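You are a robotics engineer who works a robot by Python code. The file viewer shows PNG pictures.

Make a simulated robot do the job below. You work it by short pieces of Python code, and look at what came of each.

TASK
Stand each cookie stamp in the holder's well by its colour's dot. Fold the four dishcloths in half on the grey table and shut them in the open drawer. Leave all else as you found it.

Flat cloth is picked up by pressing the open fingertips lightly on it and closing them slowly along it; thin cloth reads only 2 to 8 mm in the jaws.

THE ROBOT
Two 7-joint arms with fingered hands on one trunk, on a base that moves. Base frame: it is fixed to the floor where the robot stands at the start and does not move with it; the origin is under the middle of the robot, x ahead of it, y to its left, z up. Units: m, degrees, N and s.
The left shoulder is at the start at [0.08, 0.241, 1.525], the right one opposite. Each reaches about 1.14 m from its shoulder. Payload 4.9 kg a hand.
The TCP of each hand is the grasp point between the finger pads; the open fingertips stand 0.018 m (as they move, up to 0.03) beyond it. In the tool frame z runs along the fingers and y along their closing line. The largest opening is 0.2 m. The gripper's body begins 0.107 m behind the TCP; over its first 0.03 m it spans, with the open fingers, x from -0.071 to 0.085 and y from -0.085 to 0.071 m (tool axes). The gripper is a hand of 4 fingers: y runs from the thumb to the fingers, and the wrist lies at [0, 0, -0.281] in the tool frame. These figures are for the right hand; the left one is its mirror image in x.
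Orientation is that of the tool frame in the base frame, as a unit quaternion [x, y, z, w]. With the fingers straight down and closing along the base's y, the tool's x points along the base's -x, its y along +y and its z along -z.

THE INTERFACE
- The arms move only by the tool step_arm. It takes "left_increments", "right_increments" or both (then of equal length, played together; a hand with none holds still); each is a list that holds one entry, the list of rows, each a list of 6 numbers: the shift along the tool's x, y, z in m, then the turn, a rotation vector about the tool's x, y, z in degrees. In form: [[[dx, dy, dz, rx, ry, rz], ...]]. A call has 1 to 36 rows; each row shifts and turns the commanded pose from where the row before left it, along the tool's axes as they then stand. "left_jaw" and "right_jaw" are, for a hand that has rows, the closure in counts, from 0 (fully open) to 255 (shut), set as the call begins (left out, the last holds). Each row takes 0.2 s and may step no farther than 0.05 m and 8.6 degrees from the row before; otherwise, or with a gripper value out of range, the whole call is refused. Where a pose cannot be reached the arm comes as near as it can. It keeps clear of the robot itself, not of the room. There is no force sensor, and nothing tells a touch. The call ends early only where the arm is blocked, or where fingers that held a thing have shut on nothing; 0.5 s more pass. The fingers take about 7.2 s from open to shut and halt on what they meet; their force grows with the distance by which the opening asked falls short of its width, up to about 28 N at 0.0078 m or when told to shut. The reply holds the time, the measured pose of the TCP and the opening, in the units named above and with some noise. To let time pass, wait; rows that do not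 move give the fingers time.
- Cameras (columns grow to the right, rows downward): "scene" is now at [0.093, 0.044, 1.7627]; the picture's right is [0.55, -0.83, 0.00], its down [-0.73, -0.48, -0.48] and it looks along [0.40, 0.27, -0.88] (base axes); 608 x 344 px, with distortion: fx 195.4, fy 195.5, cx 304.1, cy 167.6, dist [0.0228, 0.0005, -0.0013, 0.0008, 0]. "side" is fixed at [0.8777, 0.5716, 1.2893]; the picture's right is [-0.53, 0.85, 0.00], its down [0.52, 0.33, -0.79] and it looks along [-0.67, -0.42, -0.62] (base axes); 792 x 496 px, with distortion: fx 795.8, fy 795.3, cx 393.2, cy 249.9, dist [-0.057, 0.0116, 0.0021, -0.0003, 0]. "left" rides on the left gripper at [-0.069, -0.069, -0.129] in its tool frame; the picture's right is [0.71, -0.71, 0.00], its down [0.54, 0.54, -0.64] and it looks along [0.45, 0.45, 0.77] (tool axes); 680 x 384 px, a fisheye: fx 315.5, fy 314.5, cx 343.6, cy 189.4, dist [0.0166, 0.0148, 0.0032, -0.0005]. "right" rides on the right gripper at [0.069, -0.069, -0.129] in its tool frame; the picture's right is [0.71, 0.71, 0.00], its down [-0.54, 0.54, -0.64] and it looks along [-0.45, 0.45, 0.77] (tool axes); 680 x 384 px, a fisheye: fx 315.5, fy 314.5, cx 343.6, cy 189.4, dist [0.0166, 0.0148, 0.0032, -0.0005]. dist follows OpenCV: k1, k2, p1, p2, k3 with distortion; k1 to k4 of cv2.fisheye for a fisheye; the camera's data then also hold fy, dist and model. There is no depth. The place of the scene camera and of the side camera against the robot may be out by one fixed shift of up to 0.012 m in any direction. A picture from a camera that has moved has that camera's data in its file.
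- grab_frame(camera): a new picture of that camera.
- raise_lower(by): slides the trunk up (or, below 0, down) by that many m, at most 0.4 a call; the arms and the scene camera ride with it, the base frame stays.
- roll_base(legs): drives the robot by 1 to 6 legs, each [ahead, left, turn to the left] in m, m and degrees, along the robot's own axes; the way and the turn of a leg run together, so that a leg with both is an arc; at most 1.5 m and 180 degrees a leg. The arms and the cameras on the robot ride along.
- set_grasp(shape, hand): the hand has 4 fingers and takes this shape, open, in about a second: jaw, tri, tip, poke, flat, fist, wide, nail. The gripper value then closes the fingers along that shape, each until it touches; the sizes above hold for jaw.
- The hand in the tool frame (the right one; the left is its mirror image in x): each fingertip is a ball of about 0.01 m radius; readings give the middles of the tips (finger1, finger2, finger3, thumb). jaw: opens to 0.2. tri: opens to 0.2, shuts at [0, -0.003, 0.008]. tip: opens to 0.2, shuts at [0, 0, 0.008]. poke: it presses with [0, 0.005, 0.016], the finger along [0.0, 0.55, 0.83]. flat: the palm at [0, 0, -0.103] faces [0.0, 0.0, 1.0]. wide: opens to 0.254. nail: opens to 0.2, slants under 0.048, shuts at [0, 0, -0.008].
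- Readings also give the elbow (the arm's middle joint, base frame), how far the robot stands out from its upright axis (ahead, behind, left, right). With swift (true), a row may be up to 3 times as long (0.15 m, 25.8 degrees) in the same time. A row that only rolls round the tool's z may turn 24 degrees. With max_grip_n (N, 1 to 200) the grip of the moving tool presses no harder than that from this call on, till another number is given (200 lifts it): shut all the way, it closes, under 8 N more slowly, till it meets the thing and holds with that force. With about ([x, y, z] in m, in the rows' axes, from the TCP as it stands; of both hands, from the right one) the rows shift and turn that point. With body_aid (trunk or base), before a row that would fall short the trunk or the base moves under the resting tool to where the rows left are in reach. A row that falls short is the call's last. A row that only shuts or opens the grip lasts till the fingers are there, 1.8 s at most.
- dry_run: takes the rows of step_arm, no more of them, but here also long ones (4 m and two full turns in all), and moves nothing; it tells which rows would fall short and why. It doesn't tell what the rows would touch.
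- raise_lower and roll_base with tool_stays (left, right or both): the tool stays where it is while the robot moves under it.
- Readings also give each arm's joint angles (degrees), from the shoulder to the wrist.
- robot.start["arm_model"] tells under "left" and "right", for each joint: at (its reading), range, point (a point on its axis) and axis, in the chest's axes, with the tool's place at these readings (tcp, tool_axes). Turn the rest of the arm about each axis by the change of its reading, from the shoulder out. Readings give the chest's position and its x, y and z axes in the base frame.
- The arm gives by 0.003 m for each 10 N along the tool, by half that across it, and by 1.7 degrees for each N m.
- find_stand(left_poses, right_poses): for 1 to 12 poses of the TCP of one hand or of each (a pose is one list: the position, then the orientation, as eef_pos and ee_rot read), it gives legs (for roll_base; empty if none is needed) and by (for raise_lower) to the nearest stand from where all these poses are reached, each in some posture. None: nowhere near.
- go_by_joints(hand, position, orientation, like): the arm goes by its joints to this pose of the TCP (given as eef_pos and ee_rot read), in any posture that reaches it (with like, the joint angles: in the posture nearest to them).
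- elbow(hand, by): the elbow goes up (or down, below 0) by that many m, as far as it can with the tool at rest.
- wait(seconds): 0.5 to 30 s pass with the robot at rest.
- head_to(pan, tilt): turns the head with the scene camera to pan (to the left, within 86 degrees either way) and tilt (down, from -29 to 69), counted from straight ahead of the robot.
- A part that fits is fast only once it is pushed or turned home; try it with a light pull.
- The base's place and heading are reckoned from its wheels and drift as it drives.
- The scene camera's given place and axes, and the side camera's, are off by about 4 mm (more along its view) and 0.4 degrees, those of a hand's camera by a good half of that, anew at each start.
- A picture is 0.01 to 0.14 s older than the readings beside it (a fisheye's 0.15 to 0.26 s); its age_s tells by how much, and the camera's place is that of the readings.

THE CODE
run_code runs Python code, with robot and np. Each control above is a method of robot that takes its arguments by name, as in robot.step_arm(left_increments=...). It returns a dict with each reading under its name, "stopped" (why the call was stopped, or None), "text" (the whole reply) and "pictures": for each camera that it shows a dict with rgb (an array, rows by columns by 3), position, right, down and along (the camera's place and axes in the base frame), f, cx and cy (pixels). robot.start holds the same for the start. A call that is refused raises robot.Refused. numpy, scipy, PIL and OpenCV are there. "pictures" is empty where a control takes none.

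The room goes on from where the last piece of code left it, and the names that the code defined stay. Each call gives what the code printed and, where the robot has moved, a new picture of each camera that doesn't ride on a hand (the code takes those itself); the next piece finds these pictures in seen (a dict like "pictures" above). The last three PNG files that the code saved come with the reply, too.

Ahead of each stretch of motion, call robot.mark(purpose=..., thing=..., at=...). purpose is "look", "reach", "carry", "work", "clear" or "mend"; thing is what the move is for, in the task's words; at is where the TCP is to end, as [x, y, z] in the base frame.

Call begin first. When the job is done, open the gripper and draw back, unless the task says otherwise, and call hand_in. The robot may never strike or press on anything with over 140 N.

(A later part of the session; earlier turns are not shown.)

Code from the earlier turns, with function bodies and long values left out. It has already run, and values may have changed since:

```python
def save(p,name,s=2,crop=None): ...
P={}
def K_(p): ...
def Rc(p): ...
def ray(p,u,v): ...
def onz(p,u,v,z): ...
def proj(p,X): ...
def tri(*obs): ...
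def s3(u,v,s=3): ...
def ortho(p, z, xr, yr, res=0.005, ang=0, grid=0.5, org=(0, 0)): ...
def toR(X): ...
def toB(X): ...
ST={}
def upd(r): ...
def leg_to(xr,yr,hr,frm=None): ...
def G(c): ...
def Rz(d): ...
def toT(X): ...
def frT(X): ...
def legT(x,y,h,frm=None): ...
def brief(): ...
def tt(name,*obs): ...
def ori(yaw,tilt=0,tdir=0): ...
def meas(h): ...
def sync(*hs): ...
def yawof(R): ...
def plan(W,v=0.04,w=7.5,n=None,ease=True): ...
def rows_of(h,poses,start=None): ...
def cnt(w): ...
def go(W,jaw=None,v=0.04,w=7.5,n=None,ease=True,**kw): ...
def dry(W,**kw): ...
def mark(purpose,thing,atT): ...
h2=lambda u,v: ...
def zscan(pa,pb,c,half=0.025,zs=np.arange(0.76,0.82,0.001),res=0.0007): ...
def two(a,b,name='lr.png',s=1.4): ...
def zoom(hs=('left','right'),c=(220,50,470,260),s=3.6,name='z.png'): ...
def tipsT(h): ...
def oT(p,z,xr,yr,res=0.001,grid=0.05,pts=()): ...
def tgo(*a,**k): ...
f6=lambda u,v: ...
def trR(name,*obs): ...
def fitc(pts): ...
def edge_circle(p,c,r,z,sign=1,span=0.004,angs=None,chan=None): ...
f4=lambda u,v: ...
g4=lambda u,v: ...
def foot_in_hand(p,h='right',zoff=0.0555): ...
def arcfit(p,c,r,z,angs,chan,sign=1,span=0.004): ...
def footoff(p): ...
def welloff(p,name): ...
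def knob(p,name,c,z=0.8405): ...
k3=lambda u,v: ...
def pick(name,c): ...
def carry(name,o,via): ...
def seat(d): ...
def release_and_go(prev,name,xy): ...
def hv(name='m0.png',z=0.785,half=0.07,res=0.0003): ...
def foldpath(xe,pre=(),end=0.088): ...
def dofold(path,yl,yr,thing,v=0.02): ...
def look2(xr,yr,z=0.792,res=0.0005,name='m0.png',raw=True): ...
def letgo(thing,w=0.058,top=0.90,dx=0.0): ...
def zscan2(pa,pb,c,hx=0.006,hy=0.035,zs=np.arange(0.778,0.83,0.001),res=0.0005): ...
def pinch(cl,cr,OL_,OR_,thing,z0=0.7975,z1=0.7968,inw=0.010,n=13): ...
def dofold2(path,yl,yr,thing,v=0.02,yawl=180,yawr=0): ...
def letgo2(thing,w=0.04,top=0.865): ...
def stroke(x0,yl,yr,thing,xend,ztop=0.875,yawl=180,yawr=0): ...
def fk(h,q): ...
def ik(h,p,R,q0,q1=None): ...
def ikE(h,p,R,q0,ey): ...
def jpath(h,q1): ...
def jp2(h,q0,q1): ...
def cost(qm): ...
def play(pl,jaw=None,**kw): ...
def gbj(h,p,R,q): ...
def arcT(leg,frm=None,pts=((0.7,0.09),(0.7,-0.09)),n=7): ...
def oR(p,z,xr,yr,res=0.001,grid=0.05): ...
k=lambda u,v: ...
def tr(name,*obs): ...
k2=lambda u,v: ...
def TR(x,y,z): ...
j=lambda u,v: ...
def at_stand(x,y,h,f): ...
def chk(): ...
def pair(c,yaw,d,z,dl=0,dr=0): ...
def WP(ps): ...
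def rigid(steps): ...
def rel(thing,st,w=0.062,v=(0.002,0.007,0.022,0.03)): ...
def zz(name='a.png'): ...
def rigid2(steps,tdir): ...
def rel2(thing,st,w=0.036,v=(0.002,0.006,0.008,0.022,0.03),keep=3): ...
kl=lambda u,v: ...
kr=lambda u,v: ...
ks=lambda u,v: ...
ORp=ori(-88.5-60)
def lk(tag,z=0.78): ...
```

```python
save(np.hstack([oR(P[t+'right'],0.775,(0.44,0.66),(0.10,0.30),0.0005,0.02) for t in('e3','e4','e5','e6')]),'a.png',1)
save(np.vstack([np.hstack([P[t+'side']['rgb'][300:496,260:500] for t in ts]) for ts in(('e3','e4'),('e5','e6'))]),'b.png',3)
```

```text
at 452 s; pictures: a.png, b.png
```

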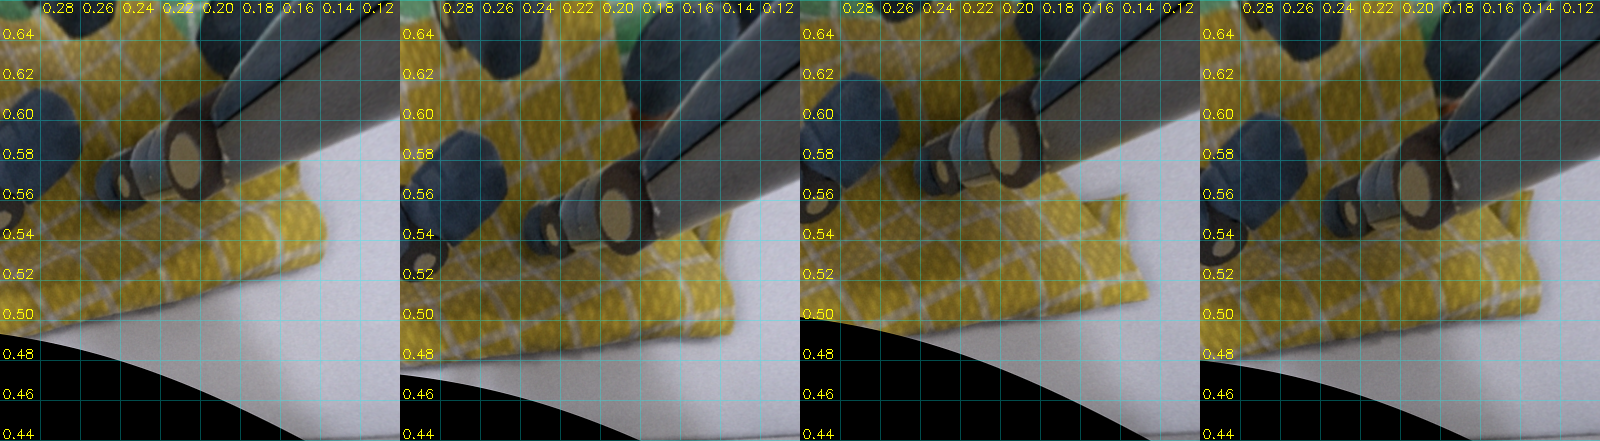

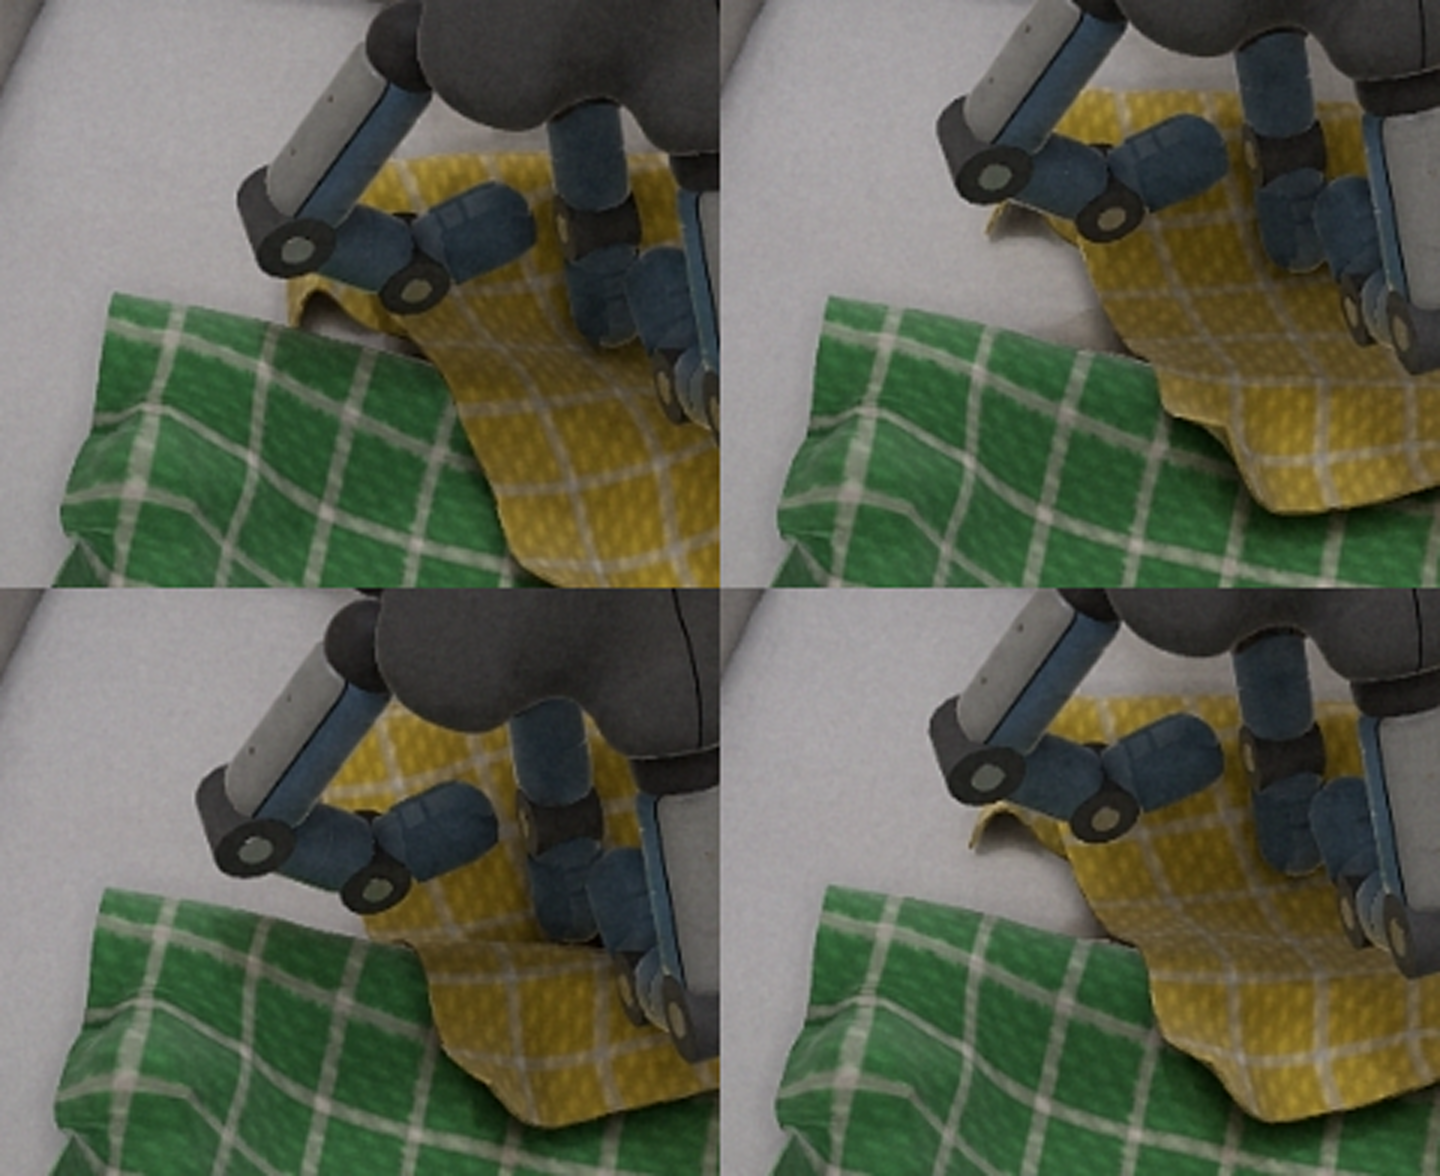

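```python
mark('mend','yellow dishcloth',TR(0.514,0.215,0.792))
tgo({'right':[(TR(0.514,0.215,0.7922),ORp)]},v=0.005)
lk('e7',0.775)
```

```text
right n 10 at [ 0.2165 -0.5145  0.792 ] err [ 1.5 -0.5 -0.2] [ 0.  -0.3 -0.4] w 0.0 f2 [ 0.034  -0.0388] th [0.0006 0.0076] q [ 24  15 -54  86  12 -94   1]
at 454 s; pictures: scene, side, lr.png, b.png, a.png
```

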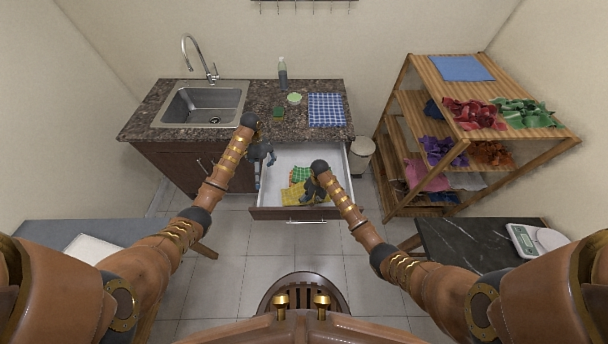

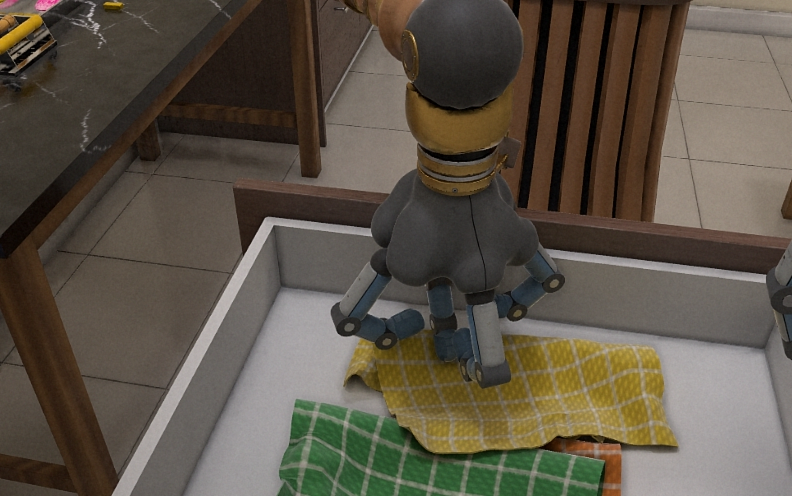

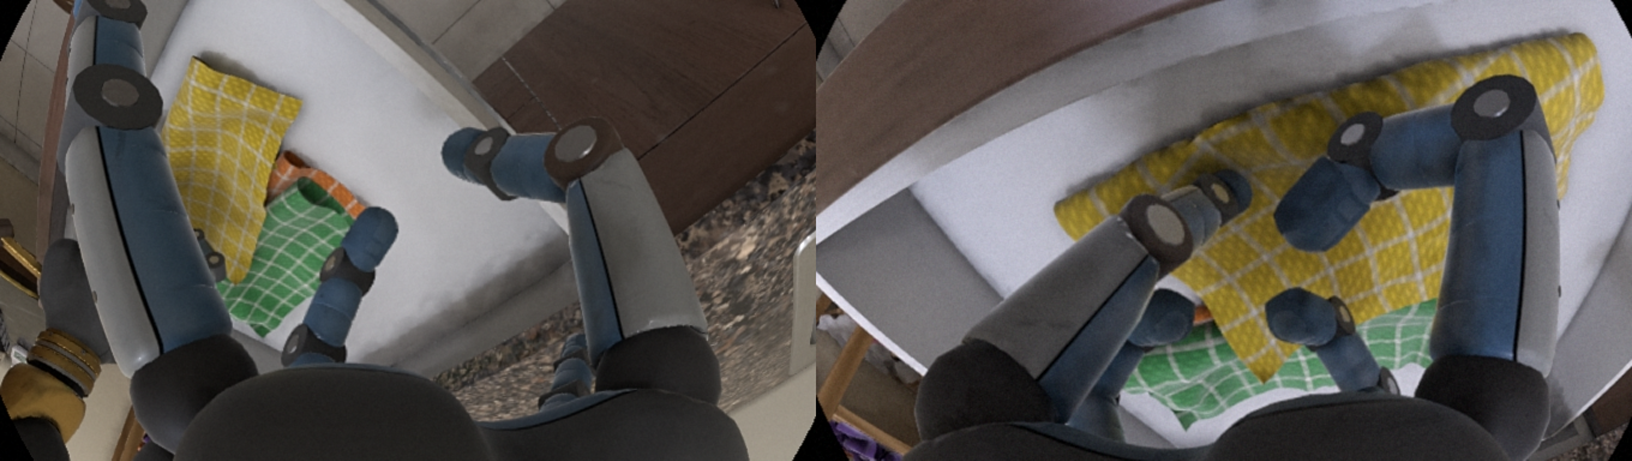

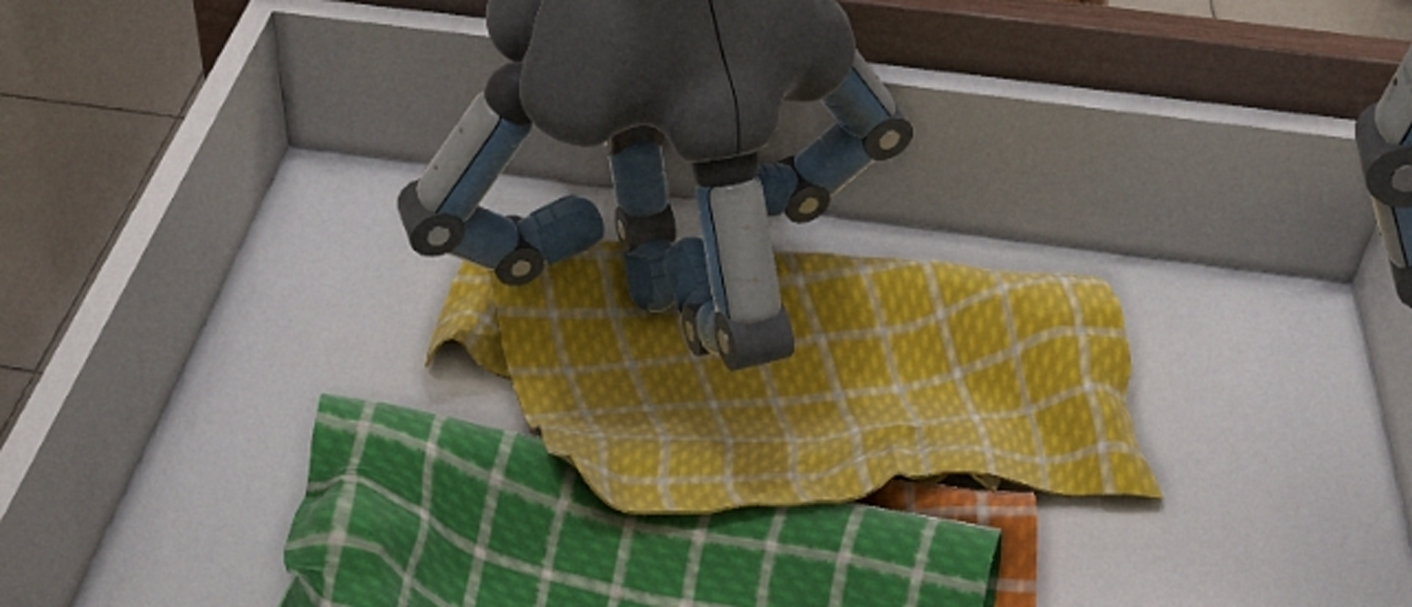

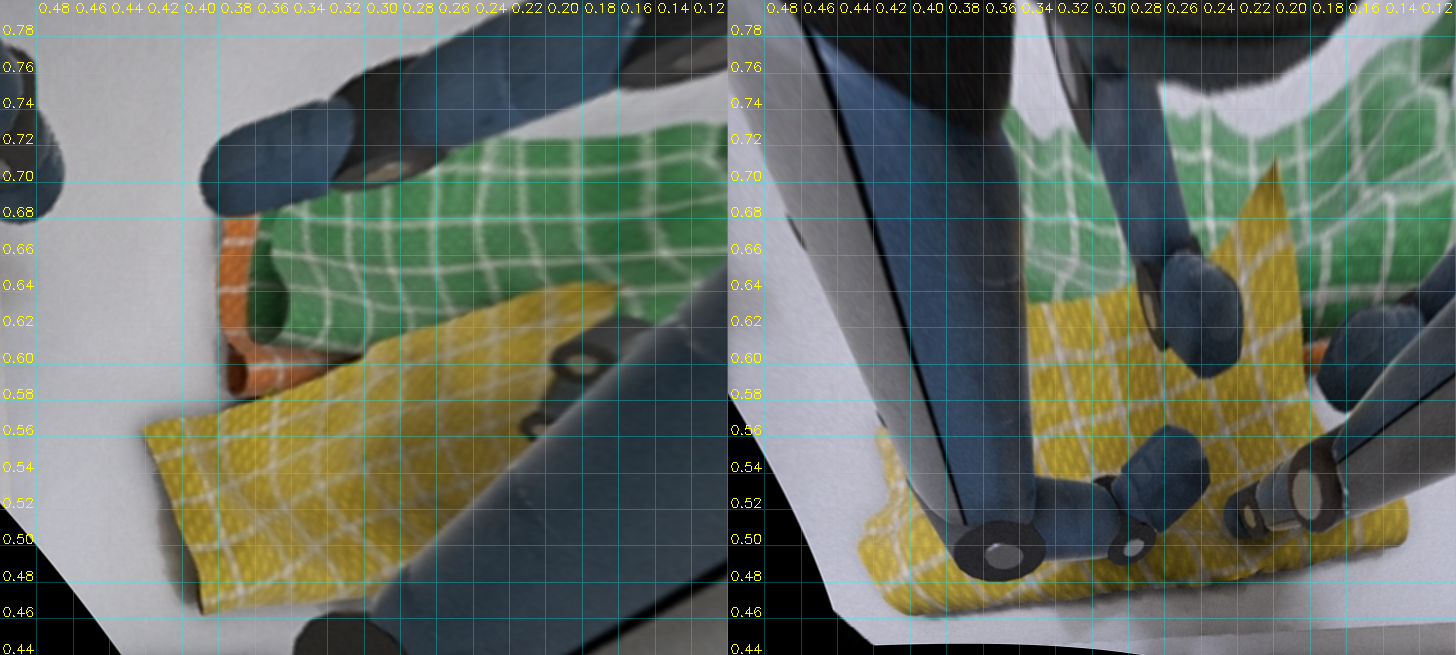

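```python
mark('mend','yellow dishcloth',TR(0.59,0.17,0.915))
tgo({'right':[(TR(0.518,0.213,0.825),ORp),(TR(0.55,0.195,0.885),ori(-88.5-35)),(TR(0.585,0.17,0.915),ori(-88.5-5))]},v=[0.015,0.028,0.03])
lk('e8',0.778); save(P['e8right'],'lr.png',3.6,(200,0,620,260))
```

```text
right n 12 at [ 0.1699 -0.5855  0.9143] err [-0.1 -0.5 -0.7] [-0.  -0.1 -0.1] w 0.0 f2 [ 0.034  -0.0388] th [0.0006 0.0076] q [  31   30  -61   91   26 -104  -50]
at 457 s; pictures: scene, side, b.png, a.png, lr.png
```

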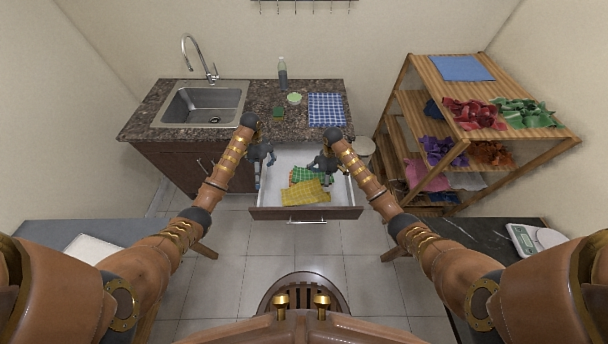

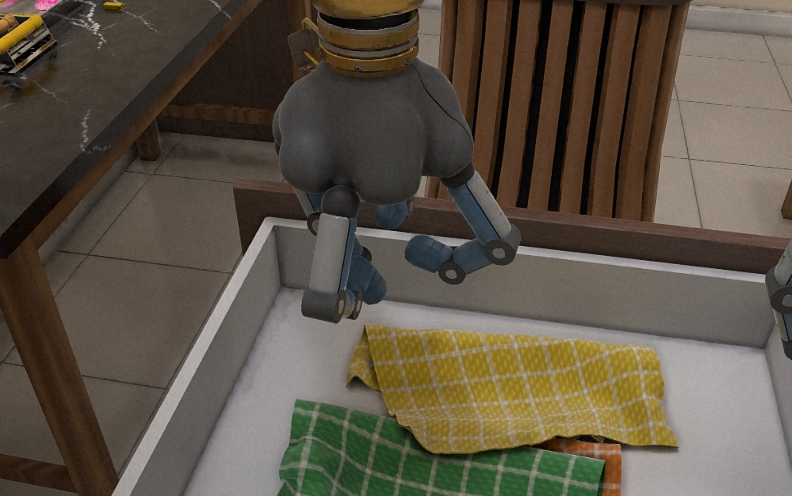

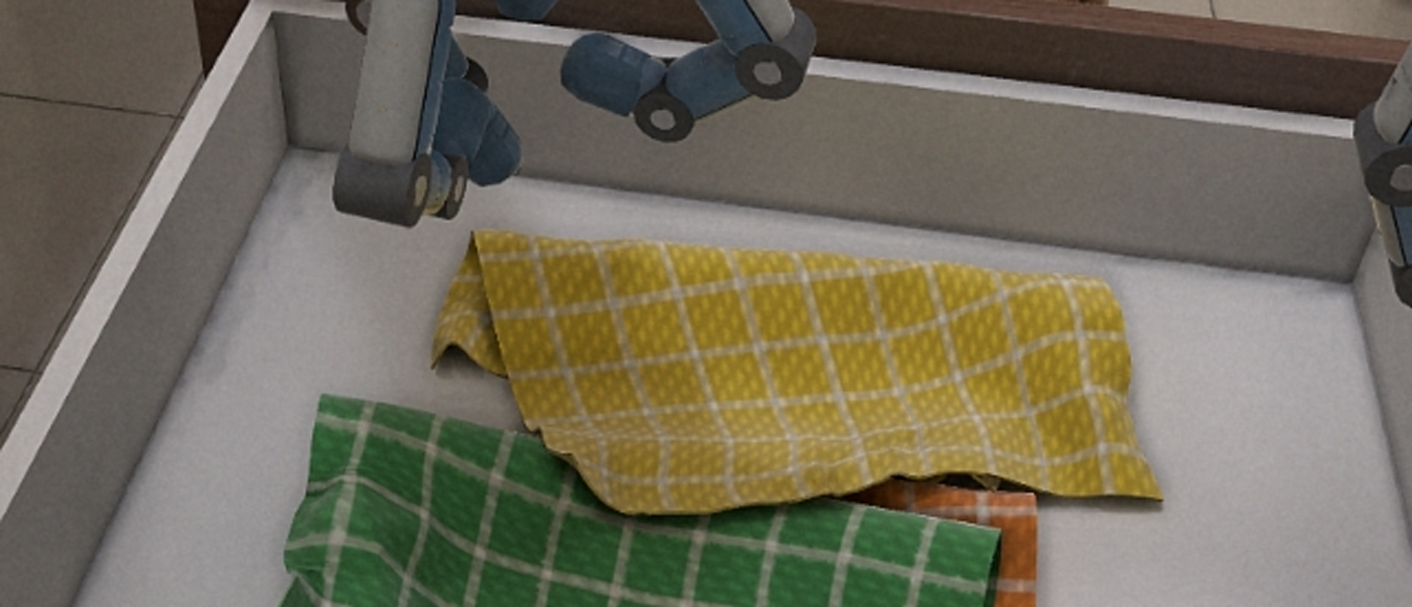

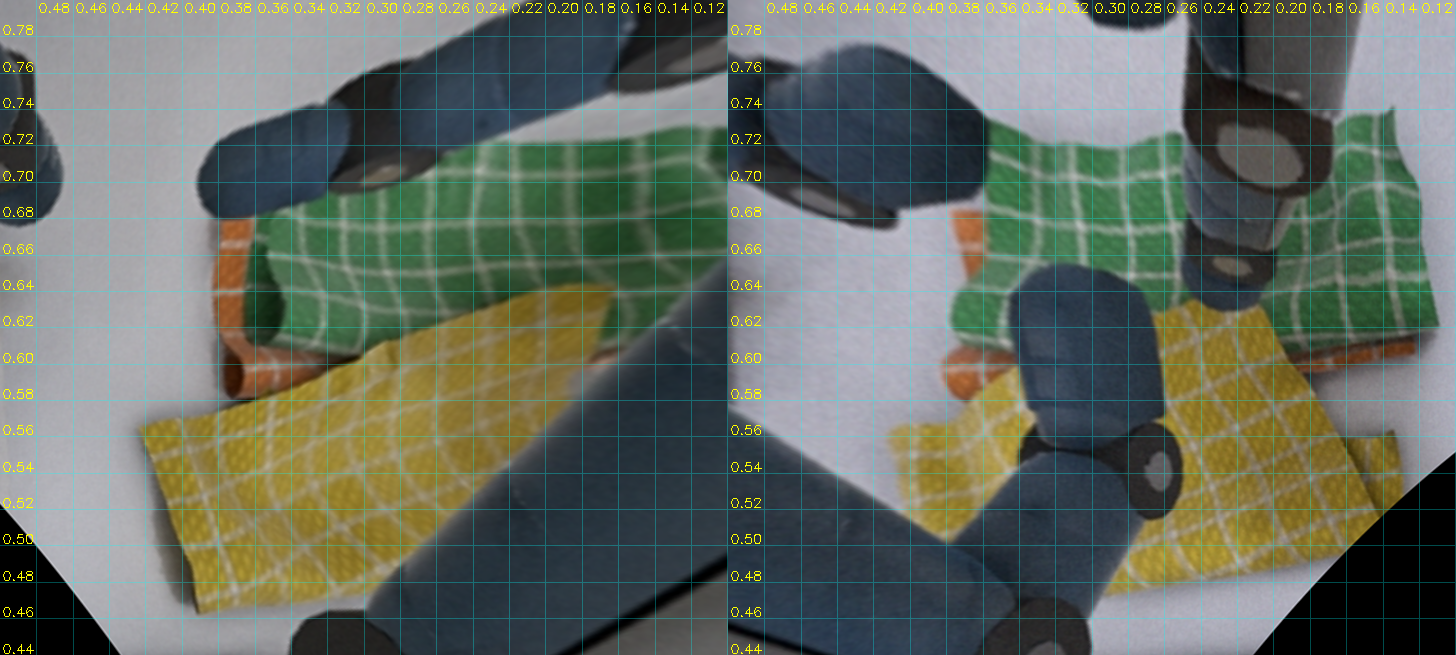

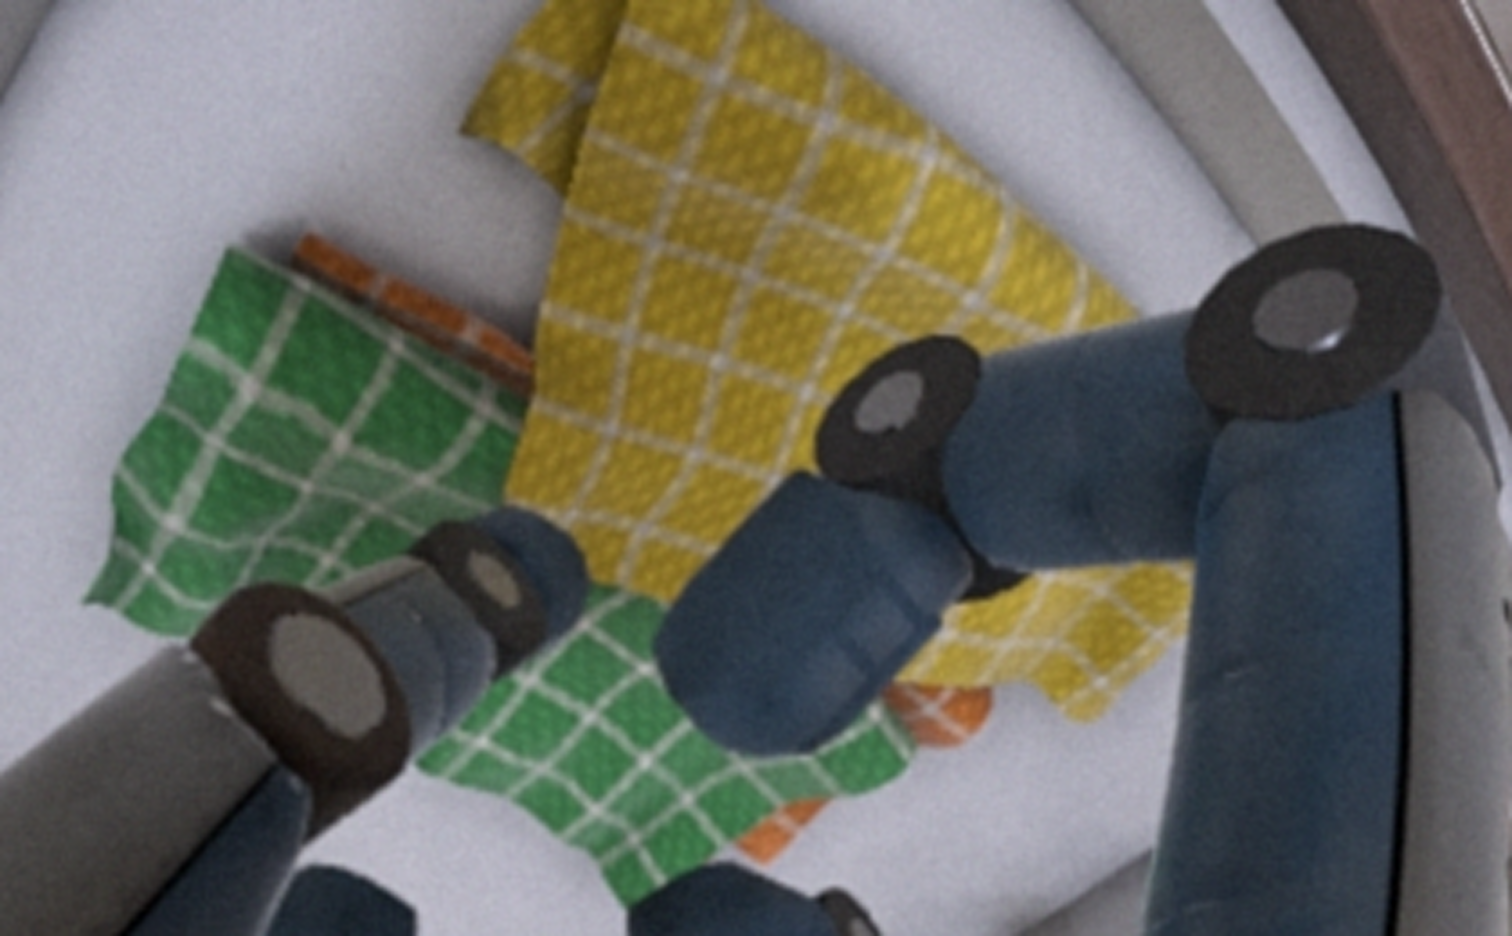

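```python
sync('right')
mark('mend','yellow dishcloth',TR(0.507,0.195,0.7912))
tgo({'right':[(TR(0.572,0.235,0.85),ori(-88.5-45)),(TR(0.568,0.25,0.805),ORp),(TR(0.567,0.25,0.7912),ORp)]},v=[0.03,0.018,0.005])
tgo({'right':[(TR(0.507,0.195,0.7912),ORp)]},v=0.006)
lk('e9',0.775)
```

```text
right n 13 at [ 0.2505 -0.5674  0.7916] err [ 0.5 -0.4  0.4] [-0.2 -0.  -0.3] w 0.0 f2 [ 0.034  -0.0388] th [0.0006 0.0076] q [ 14  24 -50  75  18 -90   5]
right n 16 at [ 0.1953 -0.5076  0.7912] err [ 0.3 -0.6  0. ] [-0.3 -0.  -0.3] w 0.0 f2 [ 0.034  -0.0388] th [0.0006 0.0076] q [ 26  12 -51  88   9 -95  -3]
at 463 s; pictures: scene, side, lr.png, b.png, a.png
```

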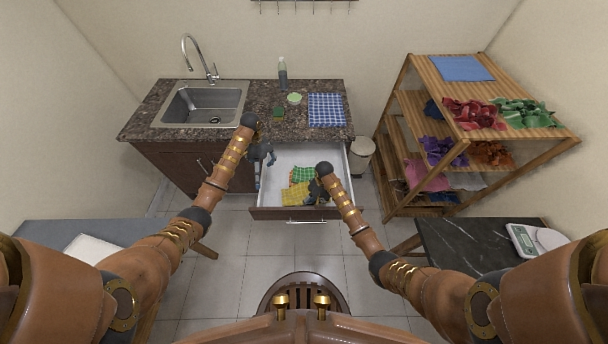

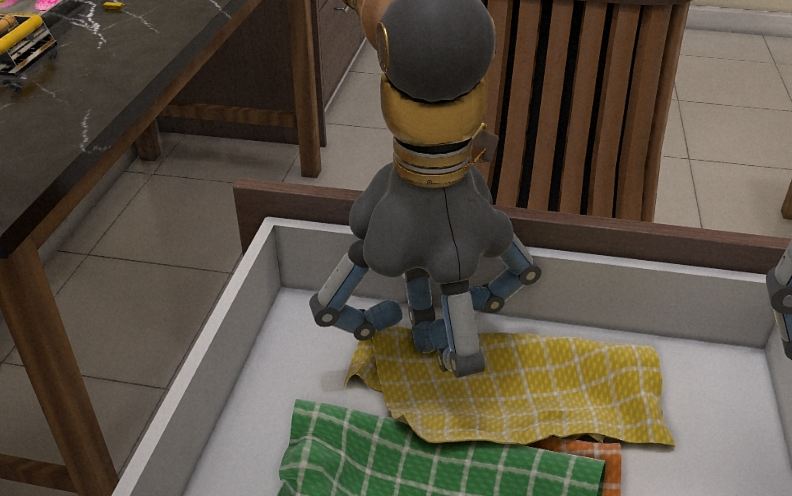

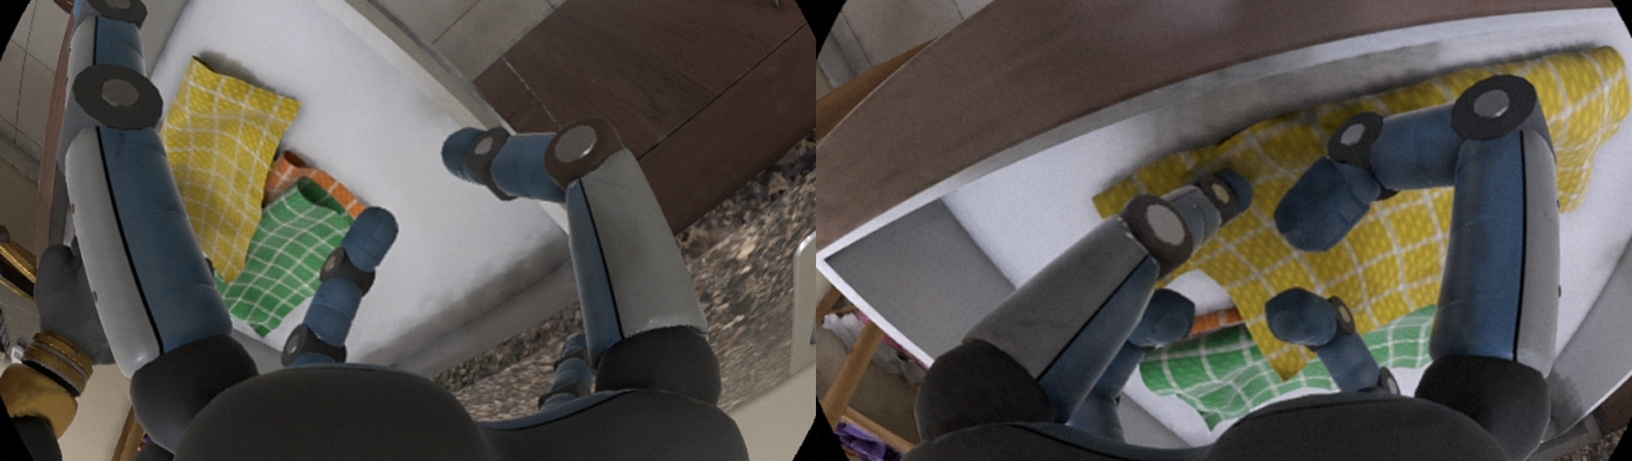

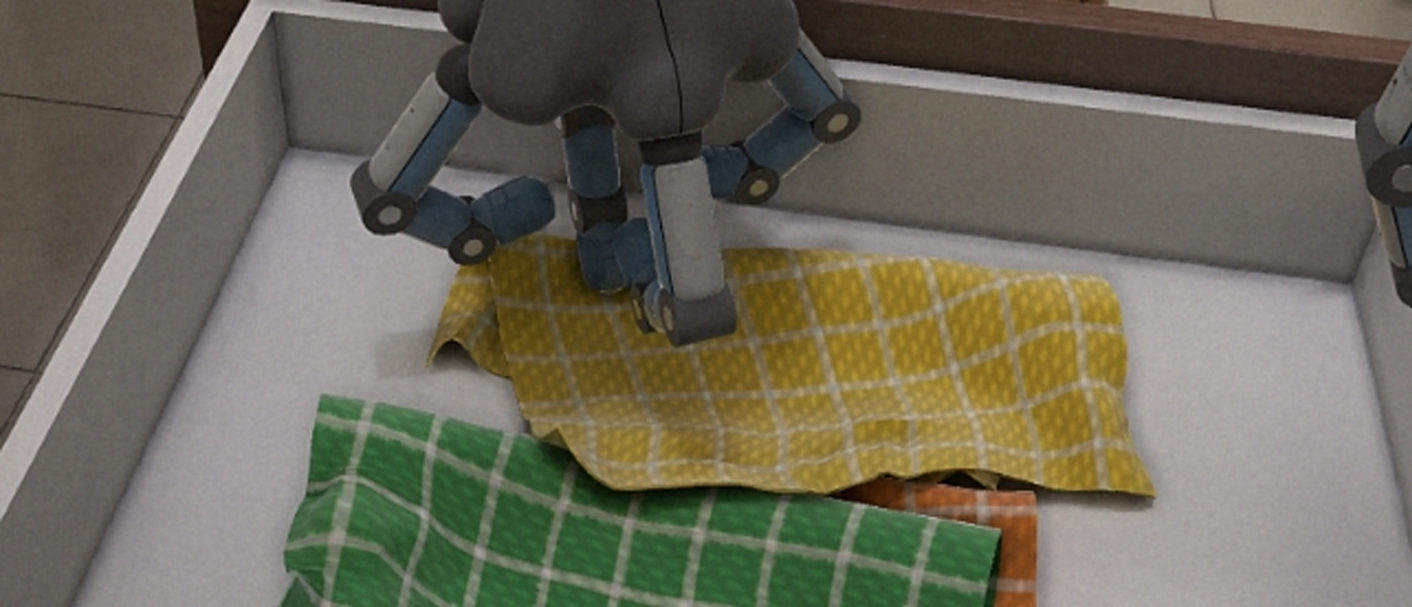

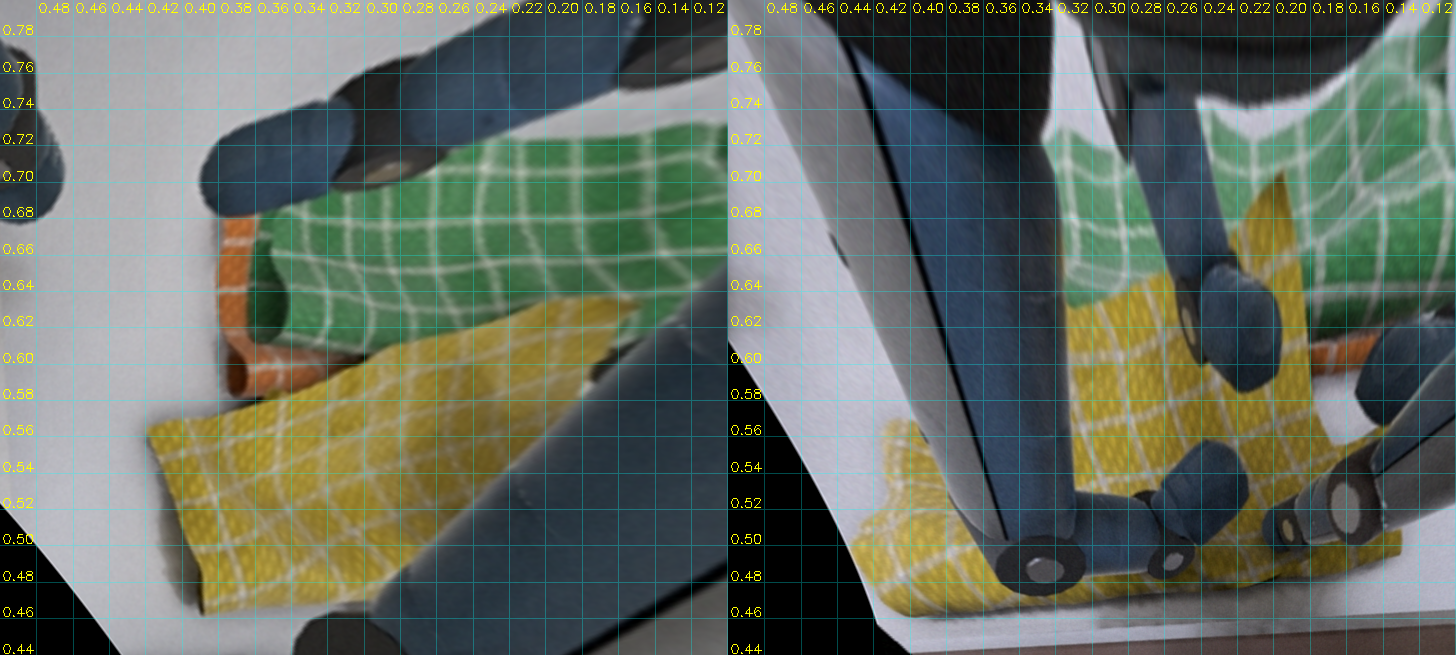

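```python
mark('mend','green and orange dishcloths',TR(0.742,0.243,0.786))
W={'right':[(TR(0.515,0.198,0.83),ORp),(TR(0.60,0.22,0.862),ORp),(TR(0.675,0.24,0.83),ORp),(TR(0.682,0.24,0.80),ORp),(TR(0.682,0.24,0.7855),ORp)]}
tgo(W,v=[0.015,0.03,0.03,0.015,0.005])
tgo({'right':[(TR(0.742,0.243,0.7855),ORp)]},v=0.007)
lk('f1',0.775)
```

```text
right n 16 at [ 0.2404 -0.683   0.788 ] err [ 0.4 -1.   2.5] [-0.3 -0.  -0.2] w 0.0 f2 [ 0.034  -0.0388] th [0.0006 0.007 ] q [  2  40 -43  46  26 -79  -1]
['right hand out of reach, approached as far as the arm can: row 8 (row 8: the arm is stretched; short by 0.003 m and 0.0 degrees)']
left T [ 0.5004 -0.6195  0.9449] w 0.0348 tip q [31.8, 32.7, -51.8, 86.8, 26.0, -106.3, -67.9] elbT [ 0.62 -0.23  1.15]
right T [ 0.2442 -0.7302  0.7883] w 0.0 poke q [-12.0, 56.9, -40.6, 7.3, 37.8, -62.2, -11.3] elbT [ 0.15 -0.39  1.29]
base T [0.261 0.078] -87.5 chest z 1.5087 t 468.8
at 469 s; pictures: scene, side, lr.png, b.png, a.png
```

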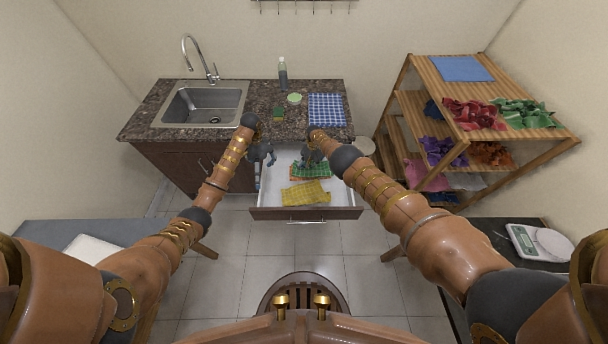

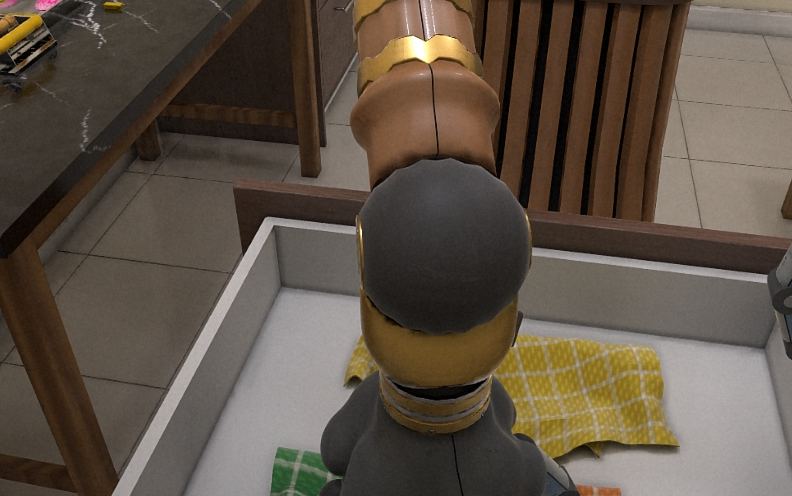

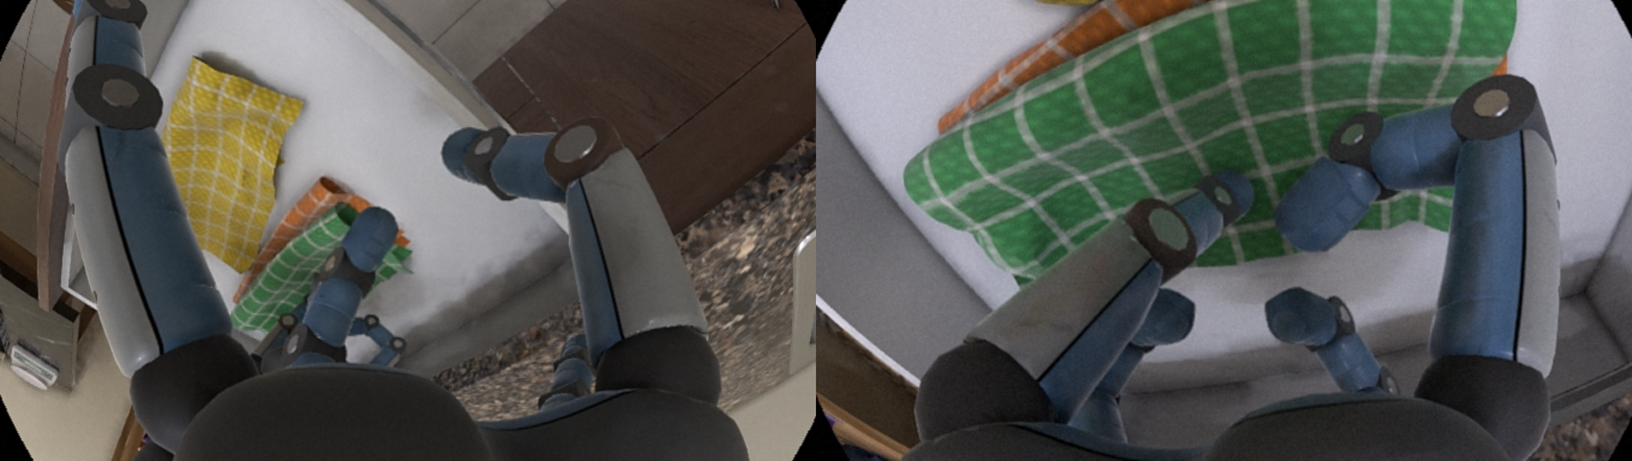

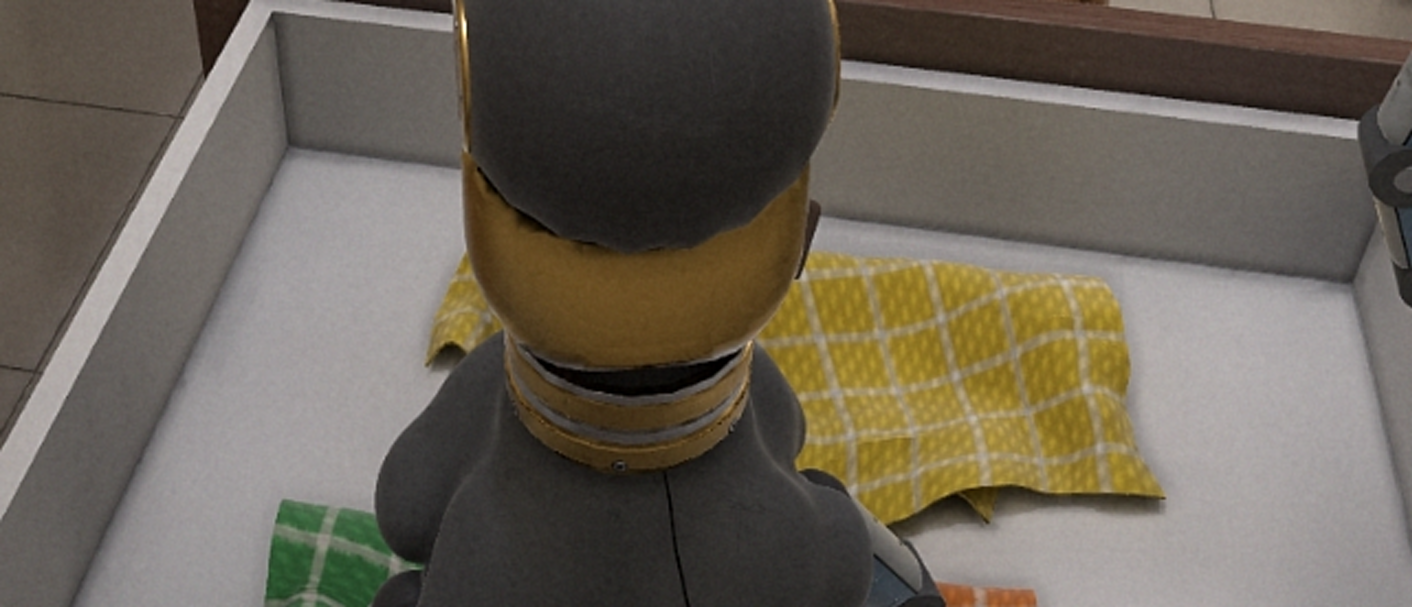

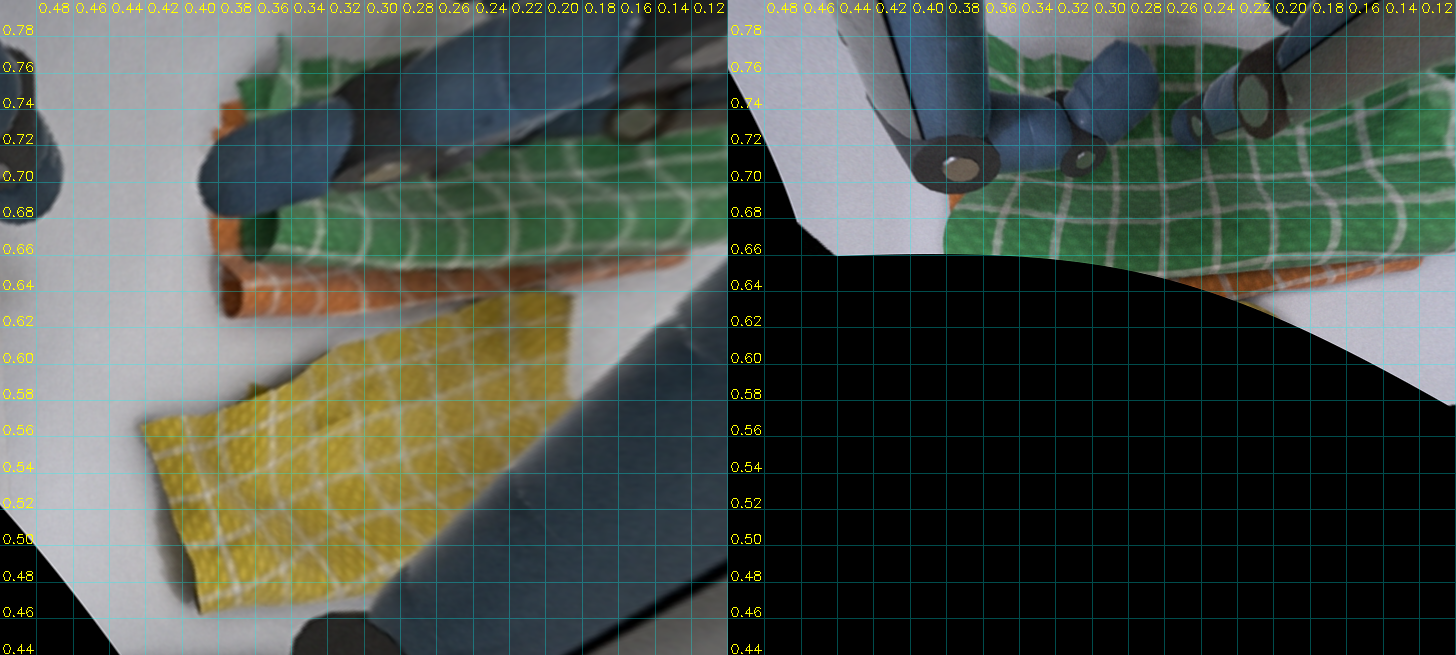

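```python
sync('right')
mark('mend','yellow dishcloth',TR(0.615,0.19,0.87))
tgo({'right':[(TR(0.722,0.243,0.815),ORp),(TR(0.68,0.225,0.865),ori(-88.5-45)),(TR(0.62,0.18,0.885),ori(-88.5-20))]},v=[0.012,0.028,0.03])
lk('f2',0.775); save(np.hstack([P['f2left']['rgb'][30:250,120:290],P['f2side']['rgb'][276:496,500:700]]),'lr.png',4.2)
```

```text
right n 10 at [ 0.1781 -0.6147  0.8835] err [-1.9  5.3 -1.5] [ 0.1 -0.4 -0.3] w 0.0 f2 [ 0.034  -0.0388] th [-0.0005  0.0076] q [ 26  32 -59  82  28 -98 -36]
at 471 s; pictures: scene, side, b.png, a.png, lr.png
```

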